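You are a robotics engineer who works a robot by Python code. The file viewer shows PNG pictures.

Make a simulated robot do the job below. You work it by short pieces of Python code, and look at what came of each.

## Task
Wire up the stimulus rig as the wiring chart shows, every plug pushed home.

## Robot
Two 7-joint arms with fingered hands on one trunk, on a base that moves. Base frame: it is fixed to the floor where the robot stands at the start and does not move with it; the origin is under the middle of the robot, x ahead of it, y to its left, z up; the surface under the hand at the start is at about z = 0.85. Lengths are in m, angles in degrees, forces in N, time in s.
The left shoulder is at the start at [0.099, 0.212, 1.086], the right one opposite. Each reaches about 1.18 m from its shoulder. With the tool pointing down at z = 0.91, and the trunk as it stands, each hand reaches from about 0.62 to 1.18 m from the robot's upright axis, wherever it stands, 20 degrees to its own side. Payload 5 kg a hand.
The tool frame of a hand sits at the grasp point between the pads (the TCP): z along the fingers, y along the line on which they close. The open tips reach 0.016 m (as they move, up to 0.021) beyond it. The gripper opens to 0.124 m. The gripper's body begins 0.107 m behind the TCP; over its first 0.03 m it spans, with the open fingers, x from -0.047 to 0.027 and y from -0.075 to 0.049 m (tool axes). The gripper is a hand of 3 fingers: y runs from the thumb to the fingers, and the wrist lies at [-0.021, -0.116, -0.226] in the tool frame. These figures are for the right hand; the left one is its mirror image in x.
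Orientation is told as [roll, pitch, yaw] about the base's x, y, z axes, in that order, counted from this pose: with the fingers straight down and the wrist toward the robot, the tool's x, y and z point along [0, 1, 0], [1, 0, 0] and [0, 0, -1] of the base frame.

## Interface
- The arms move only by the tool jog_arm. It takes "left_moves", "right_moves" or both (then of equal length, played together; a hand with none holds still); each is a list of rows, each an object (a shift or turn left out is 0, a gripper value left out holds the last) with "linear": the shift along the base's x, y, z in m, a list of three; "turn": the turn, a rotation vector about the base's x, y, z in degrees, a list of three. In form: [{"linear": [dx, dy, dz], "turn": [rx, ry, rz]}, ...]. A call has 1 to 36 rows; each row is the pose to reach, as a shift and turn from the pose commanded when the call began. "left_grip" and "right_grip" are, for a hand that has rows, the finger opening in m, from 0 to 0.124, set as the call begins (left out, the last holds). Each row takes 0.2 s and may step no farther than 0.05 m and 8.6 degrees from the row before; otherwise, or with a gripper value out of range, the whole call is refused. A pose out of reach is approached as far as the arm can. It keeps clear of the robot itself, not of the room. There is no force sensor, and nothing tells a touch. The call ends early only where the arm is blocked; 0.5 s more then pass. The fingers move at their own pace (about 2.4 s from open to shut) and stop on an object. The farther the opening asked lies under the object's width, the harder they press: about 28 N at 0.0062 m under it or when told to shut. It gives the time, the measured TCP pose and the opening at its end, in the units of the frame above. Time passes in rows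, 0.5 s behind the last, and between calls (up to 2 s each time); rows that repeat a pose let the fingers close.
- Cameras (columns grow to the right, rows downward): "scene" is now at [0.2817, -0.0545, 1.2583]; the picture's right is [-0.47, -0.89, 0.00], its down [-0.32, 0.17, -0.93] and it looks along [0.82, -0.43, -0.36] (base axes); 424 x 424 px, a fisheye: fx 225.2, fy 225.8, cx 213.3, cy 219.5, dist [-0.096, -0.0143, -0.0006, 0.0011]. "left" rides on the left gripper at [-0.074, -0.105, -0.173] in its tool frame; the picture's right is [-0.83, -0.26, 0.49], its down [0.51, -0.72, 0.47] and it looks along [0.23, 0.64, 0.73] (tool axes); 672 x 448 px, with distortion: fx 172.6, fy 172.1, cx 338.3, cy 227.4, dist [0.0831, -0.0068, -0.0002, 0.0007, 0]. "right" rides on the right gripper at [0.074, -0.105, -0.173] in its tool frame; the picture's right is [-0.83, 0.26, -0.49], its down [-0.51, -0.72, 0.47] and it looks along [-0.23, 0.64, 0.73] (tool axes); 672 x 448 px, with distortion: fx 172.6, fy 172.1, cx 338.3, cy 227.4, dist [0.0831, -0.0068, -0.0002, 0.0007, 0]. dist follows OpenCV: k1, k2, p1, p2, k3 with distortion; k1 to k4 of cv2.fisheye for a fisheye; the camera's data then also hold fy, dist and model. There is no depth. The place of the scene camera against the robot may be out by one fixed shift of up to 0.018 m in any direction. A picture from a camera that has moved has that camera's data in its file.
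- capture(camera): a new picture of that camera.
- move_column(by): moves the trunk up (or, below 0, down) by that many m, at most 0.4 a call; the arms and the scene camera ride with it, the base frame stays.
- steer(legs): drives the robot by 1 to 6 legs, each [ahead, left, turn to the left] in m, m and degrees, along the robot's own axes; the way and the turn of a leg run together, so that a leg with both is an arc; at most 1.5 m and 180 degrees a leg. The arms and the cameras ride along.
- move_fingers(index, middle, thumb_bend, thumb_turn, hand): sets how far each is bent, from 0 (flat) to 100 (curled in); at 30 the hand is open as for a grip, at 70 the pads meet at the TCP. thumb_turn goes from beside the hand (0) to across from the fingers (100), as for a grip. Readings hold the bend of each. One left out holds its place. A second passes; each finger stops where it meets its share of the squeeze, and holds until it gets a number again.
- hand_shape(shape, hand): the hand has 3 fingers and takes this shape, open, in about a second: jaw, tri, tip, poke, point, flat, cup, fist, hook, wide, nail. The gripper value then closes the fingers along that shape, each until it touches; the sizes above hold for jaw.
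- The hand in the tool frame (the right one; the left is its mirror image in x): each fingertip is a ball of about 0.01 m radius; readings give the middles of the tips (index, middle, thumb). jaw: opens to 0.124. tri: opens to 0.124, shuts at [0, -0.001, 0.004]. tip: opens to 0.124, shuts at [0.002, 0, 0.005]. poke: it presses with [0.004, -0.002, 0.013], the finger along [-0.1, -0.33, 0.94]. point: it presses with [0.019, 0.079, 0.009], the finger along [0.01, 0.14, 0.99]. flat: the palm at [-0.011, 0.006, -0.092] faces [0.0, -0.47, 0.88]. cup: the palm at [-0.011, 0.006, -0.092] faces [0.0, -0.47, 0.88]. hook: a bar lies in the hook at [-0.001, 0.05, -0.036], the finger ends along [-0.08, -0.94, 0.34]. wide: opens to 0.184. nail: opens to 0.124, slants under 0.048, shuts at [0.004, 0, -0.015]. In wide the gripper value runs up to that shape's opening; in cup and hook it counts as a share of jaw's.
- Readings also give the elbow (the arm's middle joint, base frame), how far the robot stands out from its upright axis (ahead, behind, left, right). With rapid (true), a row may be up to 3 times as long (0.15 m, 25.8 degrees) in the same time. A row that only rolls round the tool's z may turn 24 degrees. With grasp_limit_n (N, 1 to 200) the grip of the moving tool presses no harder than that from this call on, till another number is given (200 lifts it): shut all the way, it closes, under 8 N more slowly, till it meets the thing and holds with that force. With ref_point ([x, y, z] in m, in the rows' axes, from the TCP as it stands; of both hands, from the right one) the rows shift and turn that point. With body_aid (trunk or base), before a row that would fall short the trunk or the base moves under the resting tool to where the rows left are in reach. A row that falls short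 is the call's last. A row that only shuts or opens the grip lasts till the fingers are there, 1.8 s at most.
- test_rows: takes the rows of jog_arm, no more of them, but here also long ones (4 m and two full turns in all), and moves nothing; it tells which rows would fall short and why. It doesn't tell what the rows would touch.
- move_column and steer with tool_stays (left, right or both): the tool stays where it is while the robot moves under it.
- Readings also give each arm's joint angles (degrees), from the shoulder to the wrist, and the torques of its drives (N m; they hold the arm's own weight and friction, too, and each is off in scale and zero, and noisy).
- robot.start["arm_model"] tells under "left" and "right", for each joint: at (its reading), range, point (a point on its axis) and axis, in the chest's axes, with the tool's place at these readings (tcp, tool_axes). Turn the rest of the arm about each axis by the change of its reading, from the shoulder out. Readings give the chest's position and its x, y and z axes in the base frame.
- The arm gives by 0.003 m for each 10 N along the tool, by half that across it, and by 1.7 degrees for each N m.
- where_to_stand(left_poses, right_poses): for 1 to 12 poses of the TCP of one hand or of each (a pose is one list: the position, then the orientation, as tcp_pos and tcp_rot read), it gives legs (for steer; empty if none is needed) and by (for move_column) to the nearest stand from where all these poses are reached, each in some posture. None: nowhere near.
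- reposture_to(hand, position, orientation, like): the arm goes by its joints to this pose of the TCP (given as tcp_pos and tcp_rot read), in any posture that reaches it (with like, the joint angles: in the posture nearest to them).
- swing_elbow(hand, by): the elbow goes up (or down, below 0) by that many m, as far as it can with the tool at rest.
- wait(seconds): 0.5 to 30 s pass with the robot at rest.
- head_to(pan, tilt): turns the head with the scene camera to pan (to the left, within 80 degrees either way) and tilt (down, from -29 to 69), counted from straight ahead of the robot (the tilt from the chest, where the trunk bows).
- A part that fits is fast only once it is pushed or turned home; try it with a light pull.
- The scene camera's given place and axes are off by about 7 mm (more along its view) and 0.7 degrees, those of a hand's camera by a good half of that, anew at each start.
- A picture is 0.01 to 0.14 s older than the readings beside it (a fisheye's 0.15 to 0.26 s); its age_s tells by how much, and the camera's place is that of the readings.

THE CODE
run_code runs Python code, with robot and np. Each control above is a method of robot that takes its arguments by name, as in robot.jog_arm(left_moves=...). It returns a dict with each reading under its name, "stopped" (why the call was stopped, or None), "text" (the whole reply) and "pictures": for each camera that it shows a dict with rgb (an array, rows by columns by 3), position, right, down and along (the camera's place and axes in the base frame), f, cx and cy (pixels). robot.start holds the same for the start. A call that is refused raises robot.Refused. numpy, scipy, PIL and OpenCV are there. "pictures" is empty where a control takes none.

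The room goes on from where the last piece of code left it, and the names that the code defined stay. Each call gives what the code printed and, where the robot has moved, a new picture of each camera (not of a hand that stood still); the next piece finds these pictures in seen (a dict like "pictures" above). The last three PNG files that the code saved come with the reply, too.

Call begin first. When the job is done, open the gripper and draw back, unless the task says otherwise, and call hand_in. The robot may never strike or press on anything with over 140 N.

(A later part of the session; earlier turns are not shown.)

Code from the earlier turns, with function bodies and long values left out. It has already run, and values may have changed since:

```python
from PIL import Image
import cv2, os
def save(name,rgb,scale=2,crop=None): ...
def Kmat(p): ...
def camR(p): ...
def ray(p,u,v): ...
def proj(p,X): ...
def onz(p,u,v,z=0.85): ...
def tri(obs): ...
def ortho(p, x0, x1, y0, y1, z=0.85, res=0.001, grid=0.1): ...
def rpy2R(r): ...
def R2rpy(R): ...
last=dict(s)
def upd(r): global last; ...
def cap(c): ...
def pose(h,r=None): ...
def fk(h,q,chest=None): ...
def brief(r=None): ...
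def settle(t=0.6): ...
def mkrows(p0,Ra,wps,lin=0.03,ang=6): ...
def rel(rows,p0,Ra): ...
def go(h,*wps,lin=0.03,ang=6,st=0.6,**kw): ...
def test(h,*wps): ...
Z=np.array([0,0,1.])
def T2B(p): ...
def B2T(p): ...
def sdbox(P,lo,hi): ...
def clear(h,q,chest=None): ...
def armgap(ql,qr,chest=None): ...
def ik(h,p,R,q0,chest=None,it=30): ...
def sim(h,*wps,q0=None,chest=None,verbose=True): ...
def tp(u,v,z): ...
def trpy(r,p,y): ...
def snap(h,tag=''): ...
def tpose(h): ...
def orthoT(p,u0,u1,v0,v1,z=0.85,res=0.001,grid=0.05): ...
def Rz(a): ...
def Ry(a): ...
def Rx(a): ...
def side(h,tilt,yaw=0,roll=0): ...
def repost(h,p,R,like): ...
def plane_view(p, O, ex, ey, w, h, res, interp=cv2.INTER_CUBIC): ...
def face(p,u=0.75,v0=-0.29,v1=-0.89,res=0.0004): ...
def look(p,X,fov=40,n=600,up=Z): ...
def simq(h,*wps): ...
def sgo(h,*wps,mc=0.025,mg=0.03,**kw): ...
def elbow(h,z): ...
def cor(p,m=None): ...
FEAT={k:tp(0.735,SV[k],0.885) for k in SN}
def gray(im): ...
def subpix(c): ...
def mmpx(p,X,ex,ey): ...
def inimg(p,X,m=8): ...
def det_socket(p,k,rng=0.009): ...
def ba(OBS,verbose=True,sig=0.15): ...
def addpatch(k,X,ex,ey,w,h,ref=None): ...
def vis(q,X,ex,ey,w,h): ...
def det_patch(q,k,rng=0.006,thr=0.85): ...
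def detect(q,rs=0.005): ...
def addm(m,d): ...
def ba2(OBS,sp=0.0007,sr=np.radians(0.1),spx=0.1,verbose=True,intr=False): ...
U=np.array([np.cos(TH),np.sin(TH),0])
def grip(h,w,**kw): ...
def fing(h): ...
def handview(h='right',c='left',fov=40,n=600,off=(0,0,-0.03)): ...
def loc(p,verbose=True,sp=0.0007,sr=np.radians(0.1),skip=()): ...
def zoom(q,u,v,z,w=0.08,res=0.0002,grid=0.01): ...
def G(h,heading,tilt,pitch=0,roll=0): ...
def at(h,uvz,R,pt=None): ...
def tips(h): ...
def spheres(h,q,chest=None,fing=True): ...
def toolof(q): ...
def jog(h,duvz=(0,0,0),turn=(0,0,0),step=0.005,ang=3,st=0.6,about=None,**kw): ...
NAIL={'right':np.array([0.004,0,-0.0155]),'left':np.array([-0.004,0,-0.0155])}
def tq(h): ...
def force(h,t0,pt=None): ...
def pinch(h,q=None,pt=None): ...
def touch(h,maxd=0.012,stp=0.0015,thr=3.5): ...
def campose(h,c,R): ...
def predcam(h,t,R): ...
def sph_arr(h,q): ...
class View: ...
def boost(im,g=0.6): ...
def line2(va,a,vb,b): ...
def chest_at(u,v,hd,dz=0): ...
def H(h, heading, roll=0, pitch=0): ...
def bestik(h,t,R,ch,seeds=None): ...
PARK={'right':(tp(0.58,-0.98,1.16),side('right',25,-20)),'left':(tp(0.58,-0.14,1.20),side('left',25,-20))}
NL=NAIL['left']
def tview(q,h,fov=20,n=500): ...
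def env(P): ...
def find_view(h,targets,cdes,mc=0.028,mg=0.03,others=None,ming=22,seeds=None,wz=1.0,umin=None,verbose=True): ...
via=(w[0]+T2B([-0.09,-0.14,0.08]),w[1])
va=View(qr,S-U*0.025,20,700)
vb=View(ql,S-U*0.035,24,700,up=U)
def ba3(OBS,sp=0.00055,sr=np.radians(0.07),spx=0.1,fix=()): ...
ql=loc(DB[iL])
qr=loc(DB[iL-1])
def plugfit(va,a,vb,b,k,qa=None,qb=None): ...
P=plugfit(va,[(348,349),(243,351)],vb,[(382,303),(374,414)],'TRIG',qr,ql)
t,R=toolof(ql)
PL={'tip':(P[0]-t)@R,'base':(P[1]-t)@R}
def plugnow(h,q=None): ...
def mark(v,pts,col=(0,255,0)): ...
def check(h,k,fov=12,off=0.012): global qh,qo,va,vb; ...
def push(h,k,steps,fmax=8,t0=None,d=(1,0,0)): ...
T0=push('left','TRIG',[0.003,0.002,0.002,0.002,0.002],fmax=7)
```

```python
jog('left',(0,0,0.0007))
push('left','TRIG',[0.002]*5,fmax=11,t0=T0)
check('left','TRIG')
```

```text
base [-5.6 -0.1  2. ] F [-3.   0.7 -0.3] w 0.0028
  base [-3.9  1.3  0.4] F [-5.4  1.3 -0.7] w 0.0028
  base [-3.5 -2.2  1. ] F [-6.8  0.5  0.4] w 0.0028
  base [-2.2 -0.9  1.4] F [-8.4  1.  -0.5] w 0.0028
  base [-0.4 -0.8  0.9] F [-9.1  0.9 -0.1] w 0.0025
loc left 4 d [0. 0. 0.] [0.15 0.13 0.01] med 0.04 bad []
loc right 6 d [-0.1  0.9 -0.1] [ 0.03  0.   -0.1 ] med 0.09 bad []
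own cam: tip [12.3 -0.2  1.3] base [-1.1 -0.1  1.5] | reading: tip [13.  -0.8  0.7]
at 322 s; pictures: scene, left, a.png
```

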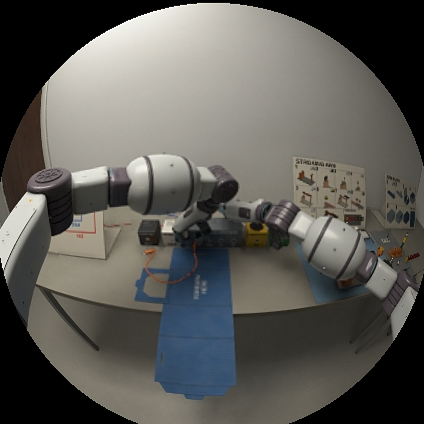

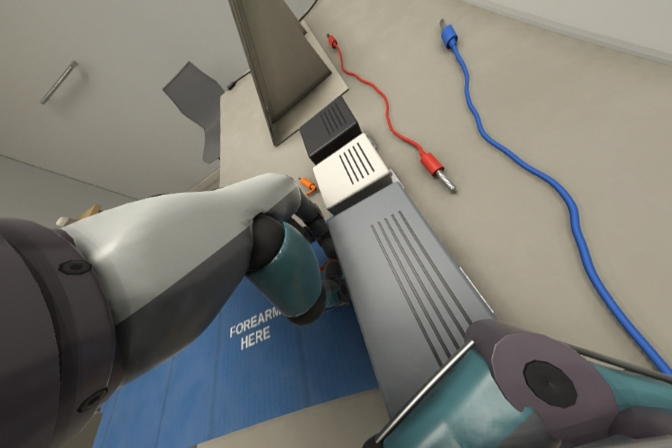

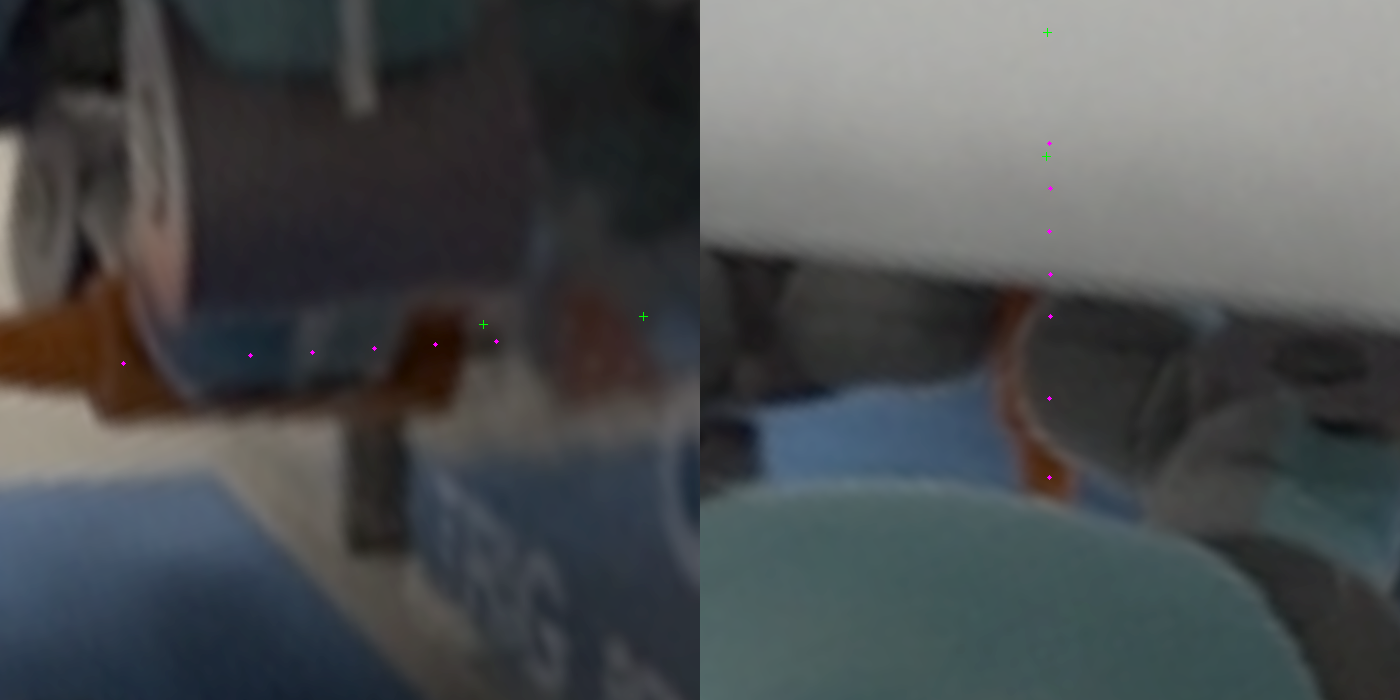

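```python
grip('left',0.0,grasp_limit_n=22); fing('left')
jog('left',(0,0,-0.001))
push('left','TRIG',[0.002]*3,fmax=16,t0=T0); fing('left')
check('left','TRIG')
```

```text
left nail 0.0017 [75.0, 100.0, 51.0, 100.0] [[-0.0068, 0.0099, -0.0134], [0.0132, -0.0027, -0.0712], [-0.0035, -0.0148, -0.0159]]
  base [ 0.4 -0.3 -0. ] F [-10.7   0.5   1.2] w 0.0017
  base [ 4.7 -0.8  1.5] F [-9.8  0.3  1.5] w 0.0021
  base [ 5.6 -1.   1.7] F [-11.8   0.5   1. ] w 0.0021
left nail 0.0021 [75.0, 100.0, 51.0, 100.0] [[-0.0068, 0.0099, -0.0134], [0.0132, -0.0027, -0.0712], [-0.0035, -0.0148, -0.0159]]
loc left 4 d [-0.8  1.2  1. ] [0.16 0.1  0.  ] med 0.06 bad []
loc right 6 d [-0.3  1.  -0.2] [ 0.04  0.07 -0.04] med 0.09 bad []
own cam: tip [17.5 -0.3  0.6] base [ 4.1 -0.2  0.8] | reading: tip [19.  -1.1  1.5]
at 327 s; pictures: scene, left, a.png
```

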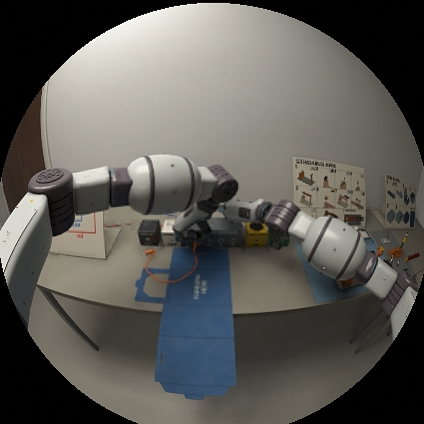

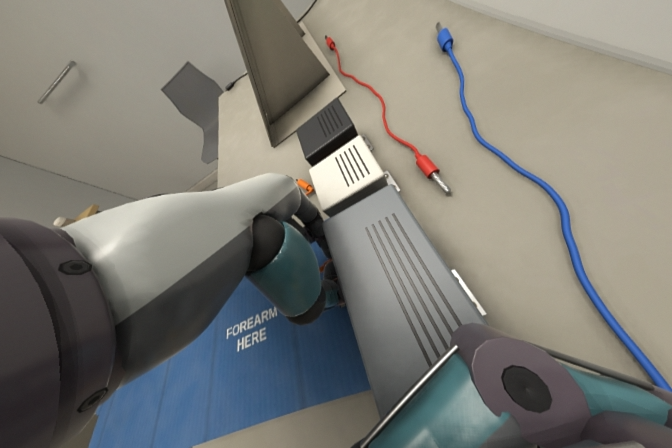

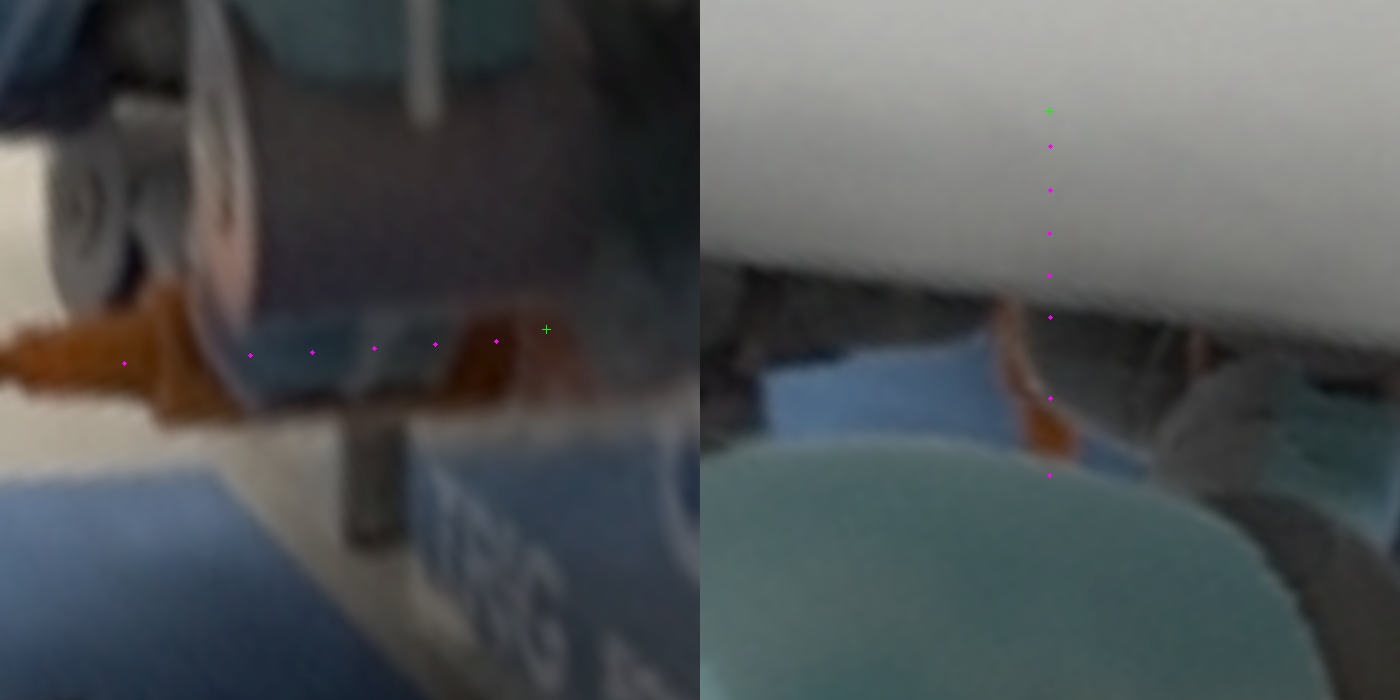

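```python
for i in range(7):
    jog('left',(-0.0015,0,0),st=0.5); F=force('left',T0); print((B2T(plugnow('left')[1]-FEAT['TRIG'])*1000).round(1),F.round(1))
    if F[0]>2.0: break
qo=loc(snap('right')); i0=boost(look(qo,FEAT['TRIG']-U*0.015,14,600),0.7)
grip('left',0.02); fing('left')
jog('left',(-0.004,0,0.03),step=0.005)
qo=loc(snap('right')); v_=View(qo,FEAT['TRIG']-U*0.015,14,600); i1=mark(v_,[FEAT['TRIG']-U*x+Z*z for x in(0,0.028) for z in(-0.006,0,0.006)])
Image.fromarray(np.hstack([i0,i1])).save('a.png')
```

```text
[ 5.5 -0.9  1.7] [-6.7 -0.3  1.3]
[ 5.4 -0.9  1.8] [-3.2 -1.1  1.7]
[4.2 0.4 0.9] [ 0.2 -2.   2.3]
[3.9 0.5 0.8] [ 2.9 -3.1  1.8]
loc right 6 d [-0.4 -1.2 -0.1] [-0.04  0.05  0.05] med 0.09 bad []
left nail 0.0208 [72.0, 93.0, 50.0, 100.0] [[-0.0052, 0.0201, -0.0143], [0.0132, -0.0037, -0.0571], [-0.0033, -0.0221, -0.0163]]
loc right 6 d [-0.3 -1.2 -0.1] [-0.04  0.04  0.04] med 0.11 bad []
at 335 s; pictures: scene, left, a.png
```

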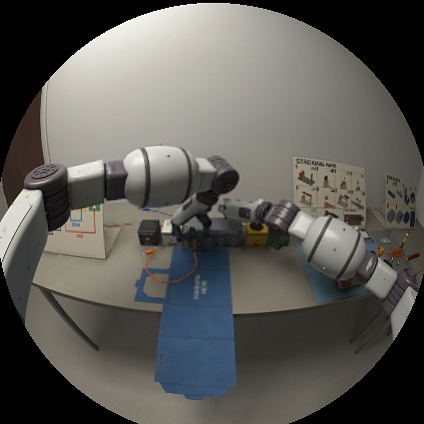

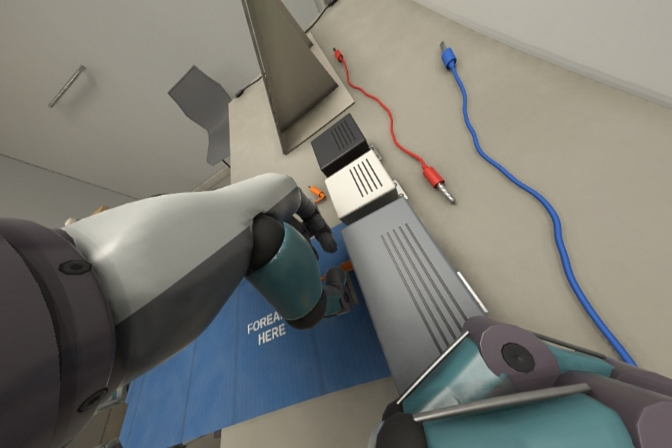

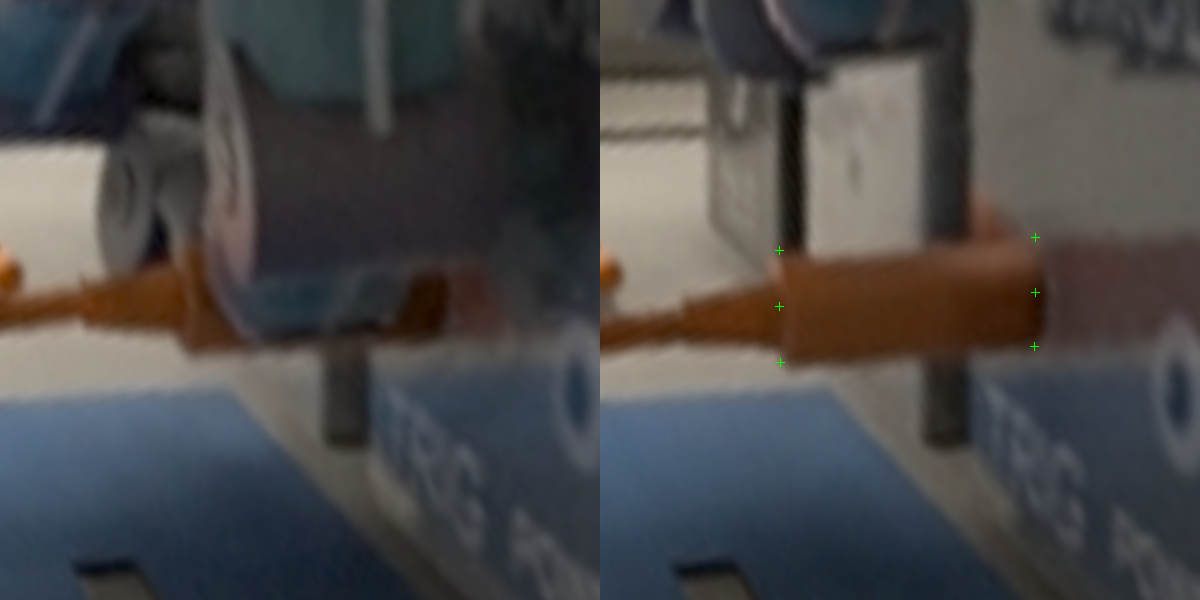

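```python
sgo('right',via,mc=0.02,mg=0.015,lin=0.02); sgo('right',PARK['right'])
sgo('left',at('left',[0.68,-0.47,0.98],H('left',-10,5),NL),at('left',[0.64,-0.42,0.99],H('left',-70,0),NL),mc=-0.01)
ql=loc(snap('left'))
Image.fromarray(orthoT(ql,0.46,0.80,-0.65,-0.20,z=0.855,res=0.0004)).save('a.png')
```

```text
right [ 0.7671 -0.7924  1.045 ] [-75.    0.8  88. ] q [88.5, 64.3, -66.7, 110.9, 44.4, -16.0, -47.7] elz 1.1251 (0.083, 'cam', 'stuff')
  resid right [0.0004 0.0004 0.0024] [-0.0759 -0.5331  0.4009]
right [ 0.5797 -0.9804  1.1576] [-24.5   0.2  69.6] q [108.9, 83.4, -62.6, 111.9, 104.1, -65.1, -48.6] elz 1.2327 (0.233, 'knuckle', 'stuff')
  resid left [-0.0006 -0.0005 -0.0025] [-0.0624 -0.2147 -0.0998]
left [ 0.6392 -0.4156  0.977 ] [ 0.1  0.2 20.1] q [133.5, 42.4, -112.7, 117.1, 57.3, -78.2, 100.5] elz 1.318 (0.107, 'knuckle', 'boxes')
loc left 13 d [-0.9 -0.4  1.3] [-0.03  0.06 -0.01] med 0.08 bad [('flap2', np.float64(0.5))]
at 345 s; pictures: scene, right, left, a.png
```

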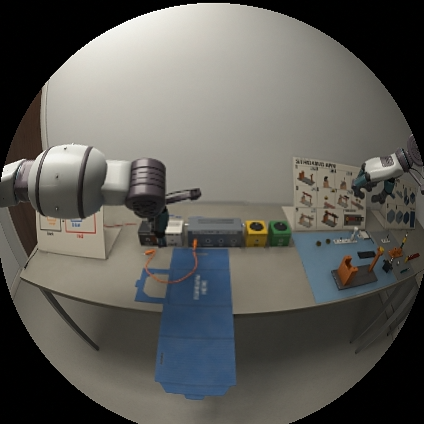

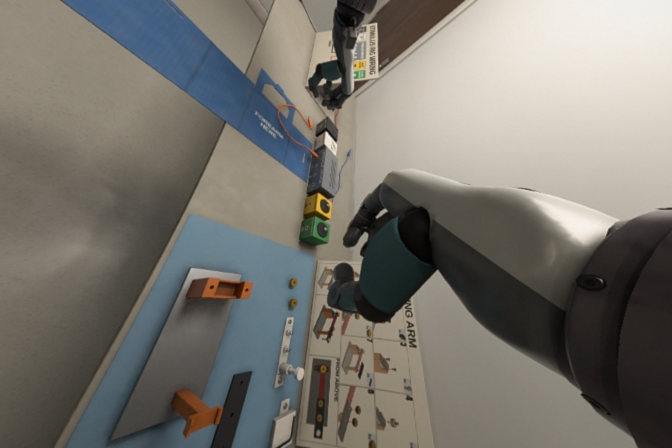

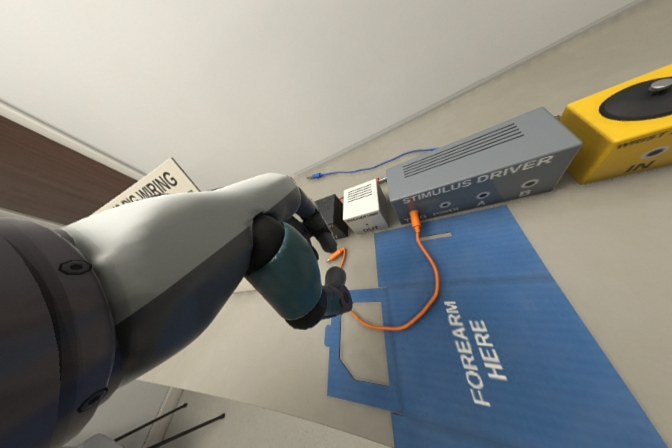

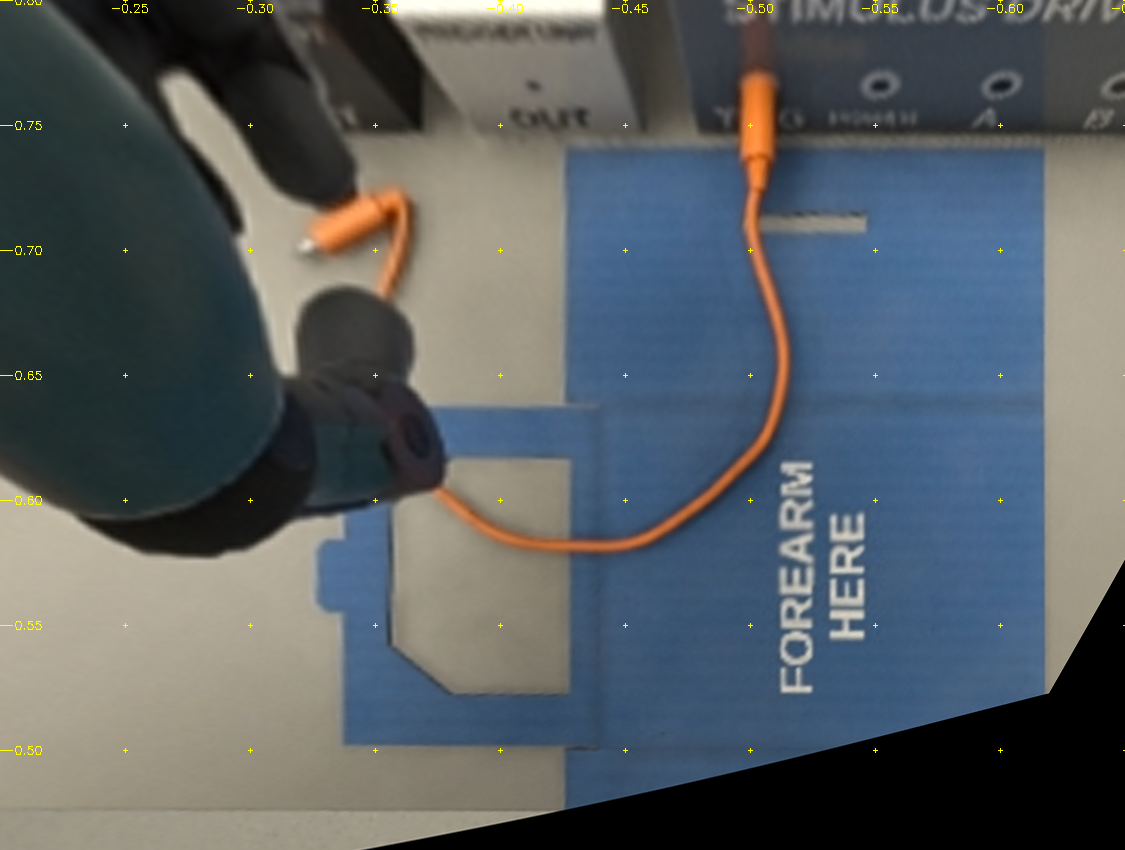

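```python
grip('left',0.022,grasp_limit_n=5)
sgo('left',at('left',[0.66,-0.355,0.93],H('left',-15),NL),mc=0.01)
ql=loc(snap('left'))
Image.fromarray(np.hstack([zoom(ql,0.685,-0.345,0.853,w=0.12,res=0.0002),look(ql,tp(0.69,-0.345,0.86),35,600)])).save('a.png')
```

```text
resid left [ 0.0009 -0.001   0.003 ] [-0.0972  0.2656  0.4003]
left [ 0.6551 -0.3532  0.9115] [-0.2 -0.2 74.6] q [124.8, 35.3, -110.9, 102.8, 68.6, -101.4, 141.4] elz 1.2684 (0.069, 'knuckle', 'boxes')
loc left 2 d [-0.7  0.2 -0.4] [ 0.02 -0.04  0.  ] med 0.04 bad []
at 349 s; pictures: scene, left, a.png
```

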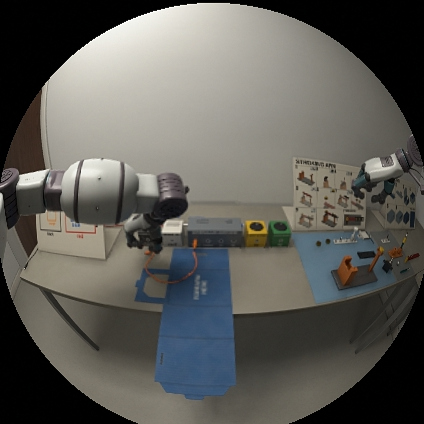

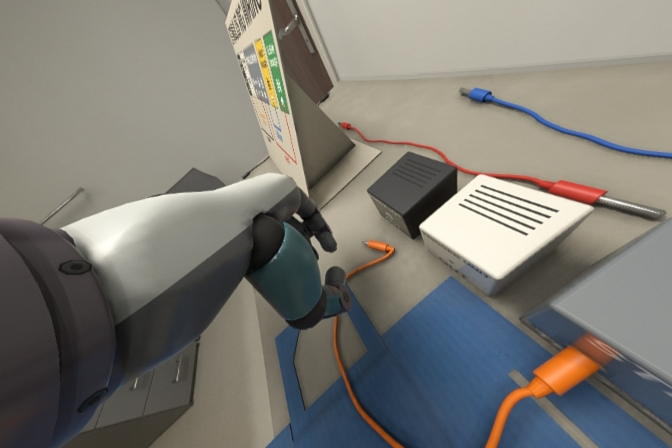

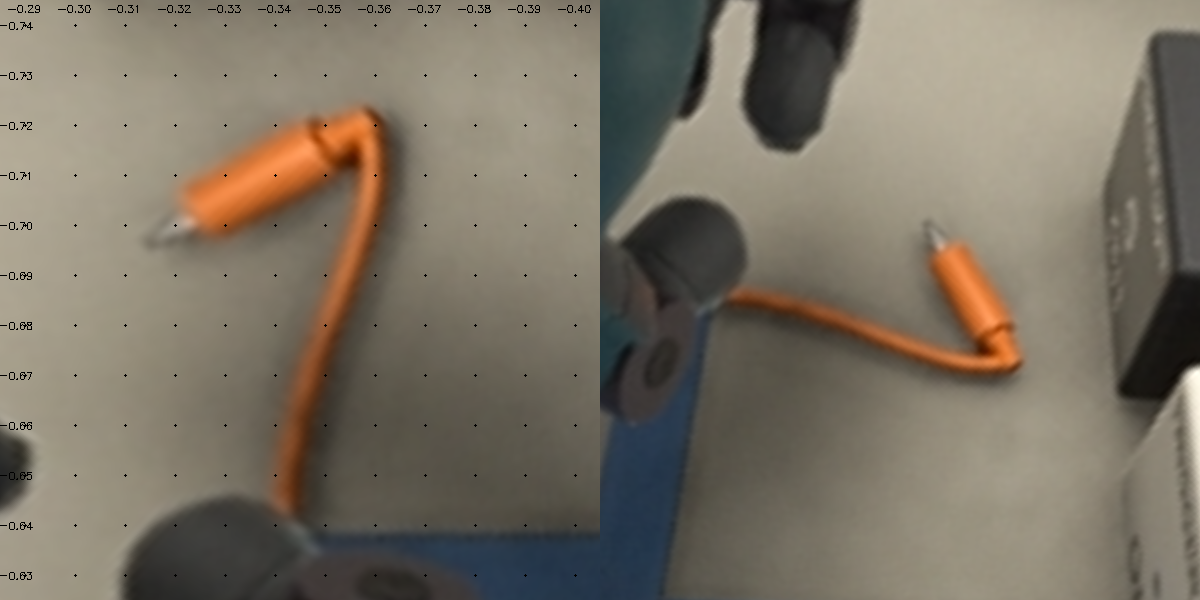

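```python
c=pinch('left',ql); jog('left',(0.668-c[0],-0.345-c[1],0.866-c[2]),step=0.008)
touch('left',thr=2.5)
grip('left',0.0,grasp_limit_n=5); settle(0.8); fing('left')
jog('left',(0,0,0.008),step=0.004)
jog('left',(-0.055,0.04,0.0),step=0.006); fing('left')
ql=loc(snap('left'))
Image.fromarray(np.hstack([zoom(ql,0.66,-0.32,0.855,w=0.16,res=0.00027),look(ql,tp(0.65,-0.32,0.86),35,593)])).save('a.png')
```

```text
[ 0.6695 -0.3449  0.8649] [-0.5 -0.2  0.6]
   [ 0.6696 -0.3453  0.8622] [-0.7 -0.4  1. ]
   [ 0.6692 -0.3439  0.8631] [-0.   0.5 -0.1]
   [ 0.6696 -0.3444  0.8617] [-0.4  0.1  1. ]
   [ 0.6714 -0.3442  0.861 ] [-0.8 -0.1  4.8]
left nail 0.0 [75.0, 99.0, 54.0, 100.0] [[-0.0067, 0.0074, -0.0142], [0.0128, -0.0039, -0.0678], [-0.003, -0.0115, -0.0163]]
left nail 0.0 [75.0, 99.0, 54.0, 100.0] [[-0.007, 0.0067, -0.014], [0.0127, -0.0036, -0.0695], [-0.003, -0.0115, -0.0163]]
loc left 4 d [-1.2 -0.2  1.1] [ 0.06  0.21 -0.05] med 0.11 bad []
at 364 s; pictures: scene, left, a.png
```

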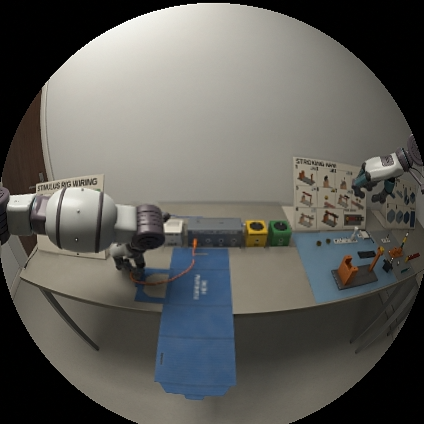

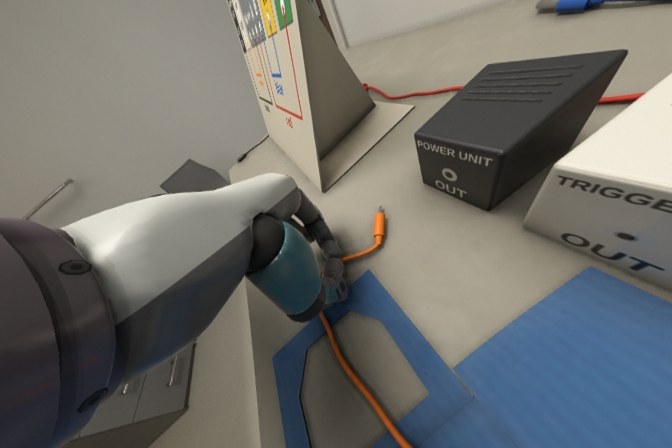

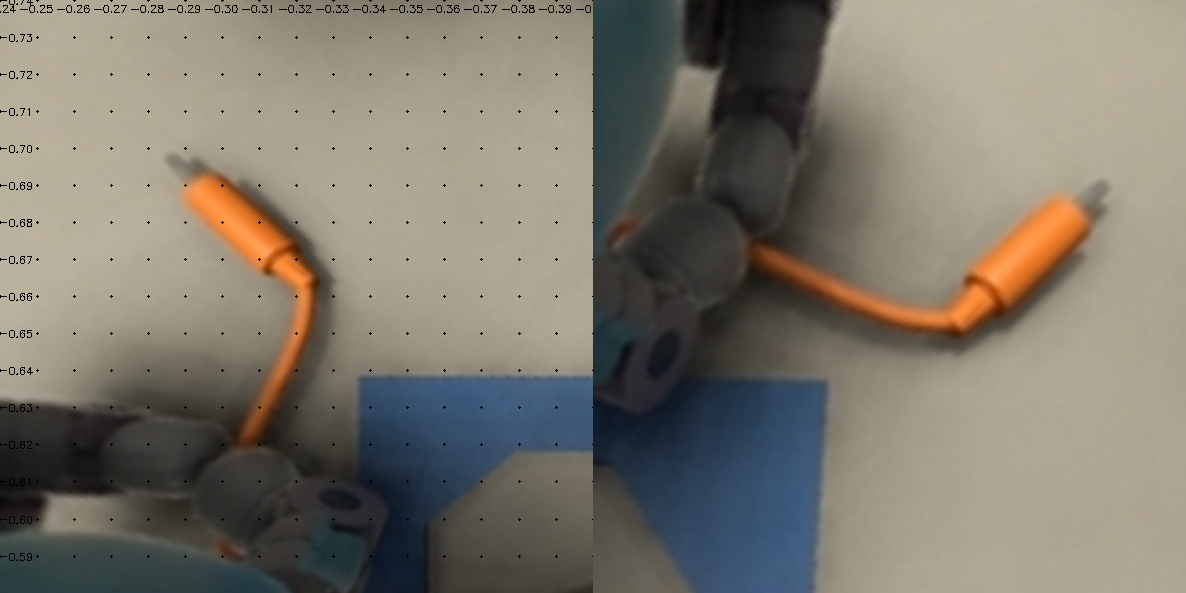

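```python
jog('left',(-0.04,0.03,0.0),step=0.006); jog('left',(0,0,-0.005))
grip('left',0.022); jog('left',(0.02,0,0.05),step=0.01)
ql=loc(snap('left'))
Image.fromarray(np.hstack([zoom(ql,0.64,-0.29,0.856,w=0.1,res=0.00017),look(ql,tp(0.64,-0.30,0.86),45,588)])).save('a.png')
```

```text
loc left 3 d [ 0.2 -0.6  0.7] [-0.02 -0.04 -0.1 ] med 0.12 bad []
at 372 s; pictures: scene, left, a.png
```

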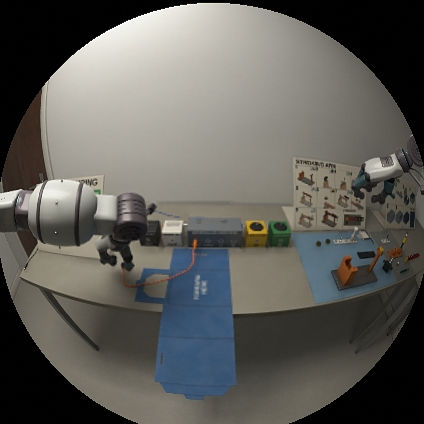

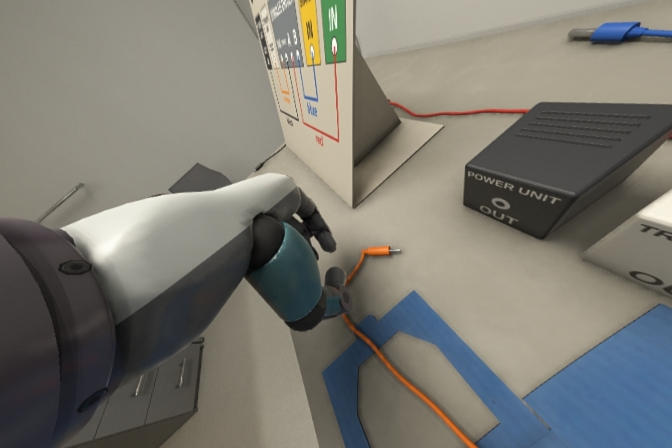

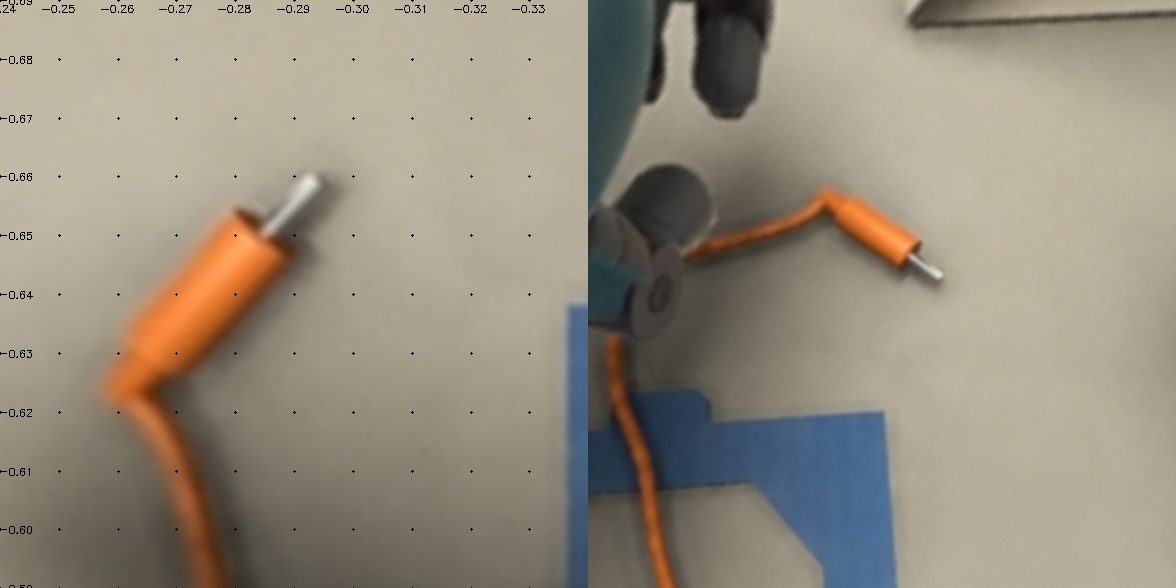

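```python
def pick(h,sh,heading,back=0.020,opening=0.024,zt=0.861,hover=True,mc=0.008,lift=0.016):
    hd=np.radians(heading); g=np.array(sh)-back*np.array([np.cos(hd),np.sin(hd)])
    if abs(last[h+'_grip_width']-opening)>0.004: grip(h,opening,grasp_limit_n=5)
    if hover: sgo(h,at(h,[*g,zt+0.035],H(h,heading),NAIL[h]),mc=mc,lin=0.02,ang=5)
    q=loc(snap(h)); c=pinch(h,q) if q.get('n',0)>=3 else 0.5*(pinch(h,q)+pinch(h))
    jog(h,(g[0]-c[0],g[1]-c[1],zt+0.016-c[2]),step=0.006)
    q=loc(snap(h)); c=pinch(h,q) if q.get('n',0)>=3 else 0.5*(pinch(h,q)+pinch(h))
    jog(h,(g[0]-c[0],g[1]-c[1],zt+0.004-c[2]),step=0.004)
    ok=touch(h); q=loc(snap(h)); print('down',ok,pinch(h,q),'want',g); i0=tview(q,h)
    grip(h,0.0,grasp_limit_n=5); settle(1.0); fing(h)
    i1=tview(cor(snap(h)),h)
    jog(h,(0,0,lift),step=0.008); fing(h)
    grip(h,0.0,grasp_limit_n=12); settle(0.6); fing(h)
    i2=tview(cor(snap(h)),h)
    Image.fromarray(np.hstack([i0,i1,i2])).save('a.png')
pick('left',(0.6505,-0.2845),-43)
```

```text
left [ 0.6319 -0.2676  0.88  ] [ 0.1  0.2 47. ] q [126.6, 50.8, -117.3, 113.9, 52.1, -84.0, 117.1] elz 1.2661 (0.057, 'knuckle', 'table')
loc left 5 d [0.2 0.3 1. ] [-0.06 -0.02 -0.07] med 0.14 bad []
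loc left 4 d [-1.3 -0.2  0.9] [-0.05 -0.06 -0.08] med 0.05 bad []
   [ 0.6364 -0.2718  0.8603] [-0.4  0.5 -0.1]
   [ 0.6384 -0.2725  0.8615] [0.2 0.4 2.2]
   [ 0.6384 -0.2724  0.861 ] [ 0.  -1.   4.4]
loc left 4 d [-0.2 -0.7 -0. ] [ 0.01 -0.01 -0.04] med 0.04 bad []
down True [ 0.6371 -0.2713  0.861 ] want [ 0.6359 -0.2709]
left nail 0.0067 [75.0, 100.0, 50.0, 100.0] [[-0.0063, 0.011, -0.0155], [0.0117, -0.0037, -0.0686], [-0.0027, -0.0165, -0.0167]]
left nail 0.0059 [75.0, 100.0, 50.0, 100.0] [[-0.0063, 0.011, -0.0155], [0.0117, -0.0037, -0.0686], [-0.0027, -0.0165, -0.0167]]
left nail 0.0045 [75.0, 100.0, 50.0, 100.0] [[-0.0063, 0.011, -0.0155], [0.0117, -0.0026, -0.0709], [-0.0037, -0.0138, -0.017]]
at 387 s; pictures: scene, left, a.png
```

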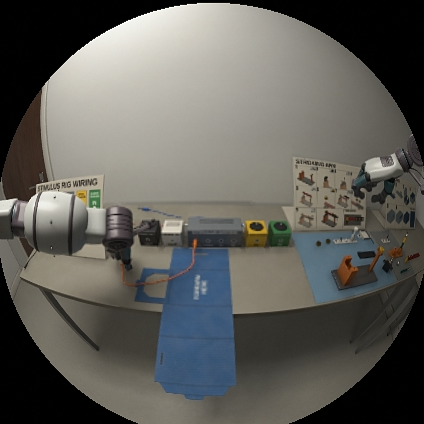

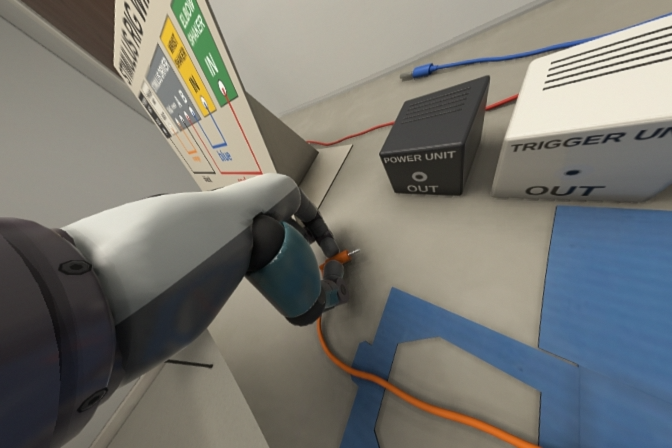

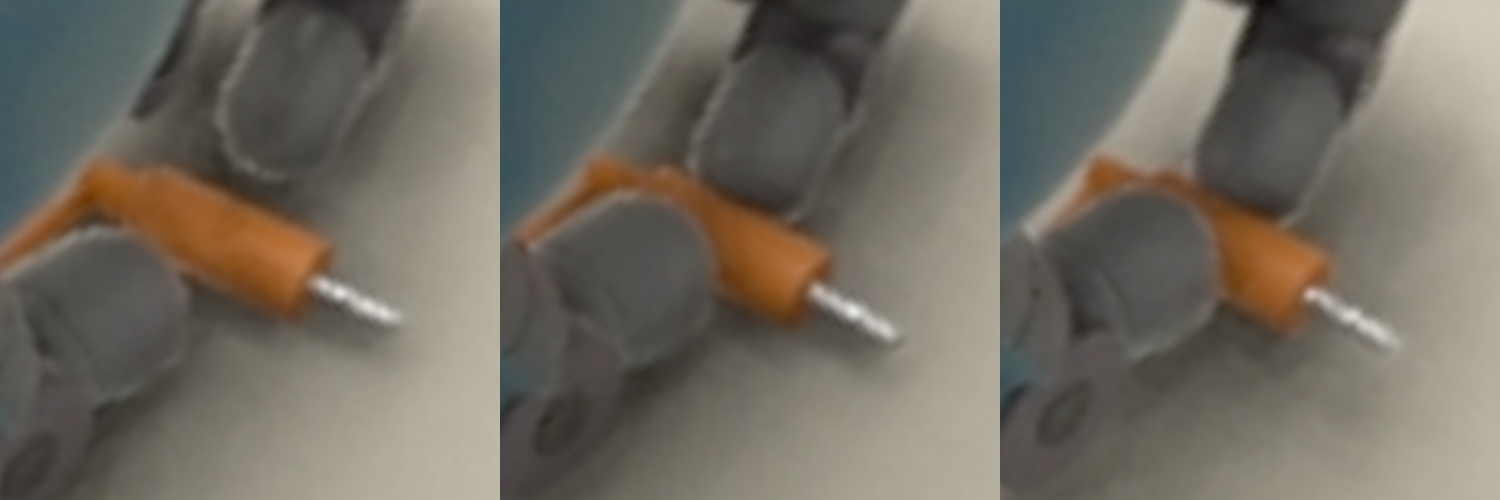

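```python
def front(h,k,gap=0.026,pin=0.014,heading=3.4,roll=10):
    sg=1 if h=='left' else -1
    R=H(h,sg*heading,roll); S=FEAT[k]
    return (S-U*gap-R@PL['tip'],R)
ws=[at('left',[0.64,-0.33,0.895],H('left',-20,5),NL),at('left',[0.65,-0.41,0.895],H('left',0,10),NL),front('left','TU')]
sgo('left',*ws,mc=0.01,lin=0.012,ang=3); fing('left')
def plan_obs(h,k,dv=0.16,**kw):
    o='left' if h=='right' else 'right'; sg=1 if h=='left' else -1; S=FEAT[k]; t,R=pose(h)
    tip=plugnow(h)[1]; q_in,_=ik(h,t+U*((S-tip)@U+0.005),R,last[h+'_joint angles'])
    w=find_view(o,[S,S-U*0.045],[0.70,B2T(S)[1]-sg*dv,0.915],others=[last[h+'_joint angles'],q_in],umin=0.672,**kw)
    via=(w[0]+T2B([-0.09,-sg*0.14,0.08]),w[1])
    return w,via
def go_obs(o,w,via):
    sgo(o,via); qv,_=ik(o,*via,w[2]); elbow(o,fk(o,qv)[2][3][2])
    sgo(o,w[:2],mc=0.02,mg=0.02,lin=0.02)
w,via=plan_obs('left','TU'); sim('right',via,w[:2])
```

```text
left [ 0.6832 -0.4234  0.8741] [-0.3  9.8 93.3] q [118.6, 28.3, -105.3, 89.9, 78.8, -99.5, 154.7] elz 1.2262 (0.041, 'knuckle', 'table')
left nail 0.0045 [75.0, 100.0, 50.0, 100.0] [[-0.0062, 0.0111, -0.0139], [0.0117, -0.0026, -0.0709], [-0.0037, -0.0138, -0.017]]
view cam [ 0.673 -0.664  0.95 ] cost 0.0045 clear 0.027 gap 0.029 q [109.  36. -99.  92.   6. -20.  10.] elz 1.17 uv [[318.0, 87.0], [318.0, 22.0]] tcp [ 0.863 -0.57   0.954] [-66.  -3.  86.]
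 sim err 0.0000 clear (0.102, 'fore', 'stuff') gap (0.099, 'fore', 'palm') q [ 93.  56. -70. 110.  42. -26. -35.] elbow [ 0.07 -1.17  1.12]
 sim err 0.0000 clear (0.027, 'knuckle', 'boxes') gap (0.029, 'cam', 'palm') q [ 89.  35. -70.  92.  31. -26. -34.] elbow [ 0.19 -1.06  1.05]
at 392 s; pictures: scene, left
```

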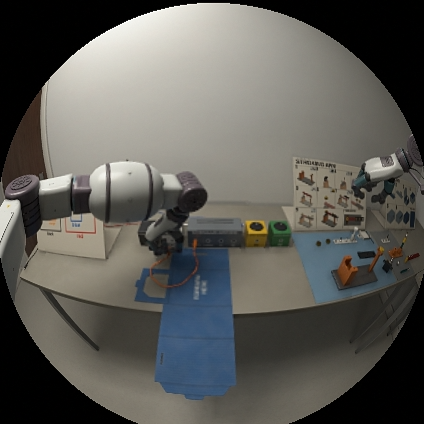

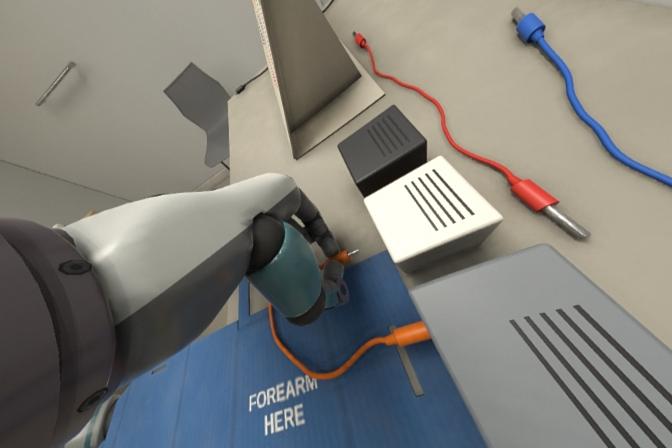

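```python
sgo('right',via,w[:2],mc=0.02,mg=0.02,lin=0.025)
check('left','TU',fov=16,off=0.024)
```

```text
right [ 0.8644 -0.5713  0.9543] [-65.7  -3.3  86.6] q [89.2, 34.7, -69.3, 91.4, 31.5, -25.6, -35.0] elz 1.0445 (0.029, 'knuckle', 'boxes')
loc left 2 d [ 0.9 -0.1 -0.1] [-0.01  0.05  0.01] med 0.01 bad []
loc right 7 d [ 0.7 -0.7  0.5] [-0.01 -0.01 -0.09] med 0.04 bad []
own cam: tip [-27.9   0.4  -0.4] base [-41.2   0.5  -0.2] | reading: tip [-26.5   0.4  -1.6]
at 397 s; pictures: scene, right, a.png
```

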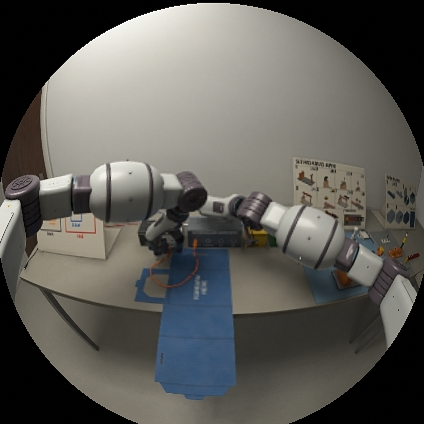

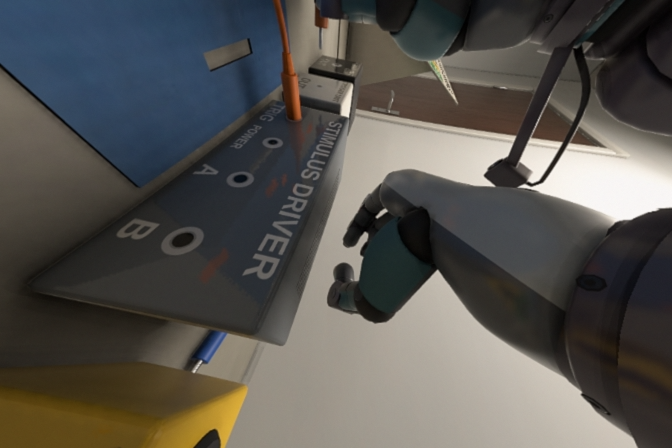

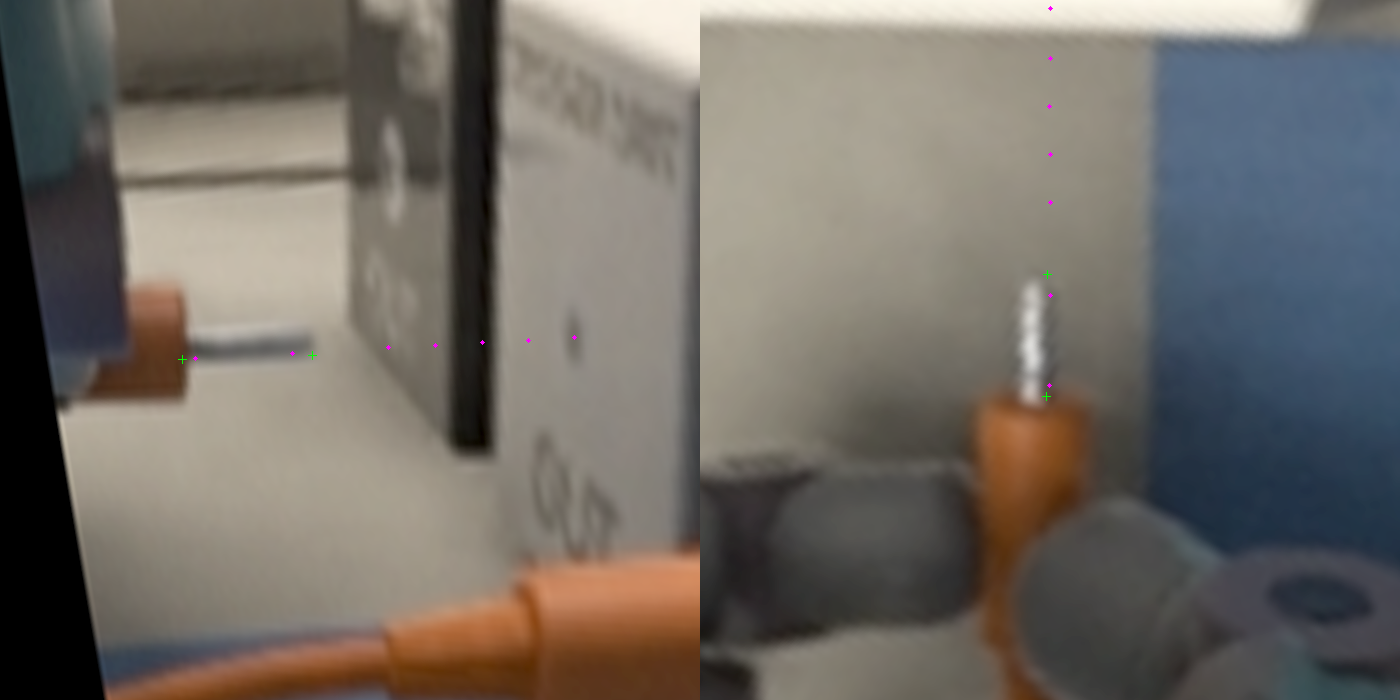

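```python
grip('left',0.0,grasp_limit_n=22); fing('left')
jog('left',(0.010,-0.001,-0.0005),st=1.0)
check('left','TU',fov=14,off=0.018)
```

```text
left nail 0.0033 [75.0, 100.0, 51.0, 100.0] [[-0.0087, 0.0105, -0.014], [0.0117, -0.0026, -0.0709], [-0.0041, -0.0129, -0.0162]]
loc left 2 d [-1.2  0.1 -0.6] [ 0.04 -0.06 -0.02] med 0.04 bad []
loc right 6 d [ 0.7 -0.7  0.3] [-0.04  0.03 -0.08] med 0.06 bad []
own cam: tip [-18.8   0.2  -2.2] base [-32.2   0.2  -1.9] | reading: tip [-17.6  -0.9  -1.8]
at 400 s; pictures: scene, left, a.png
```

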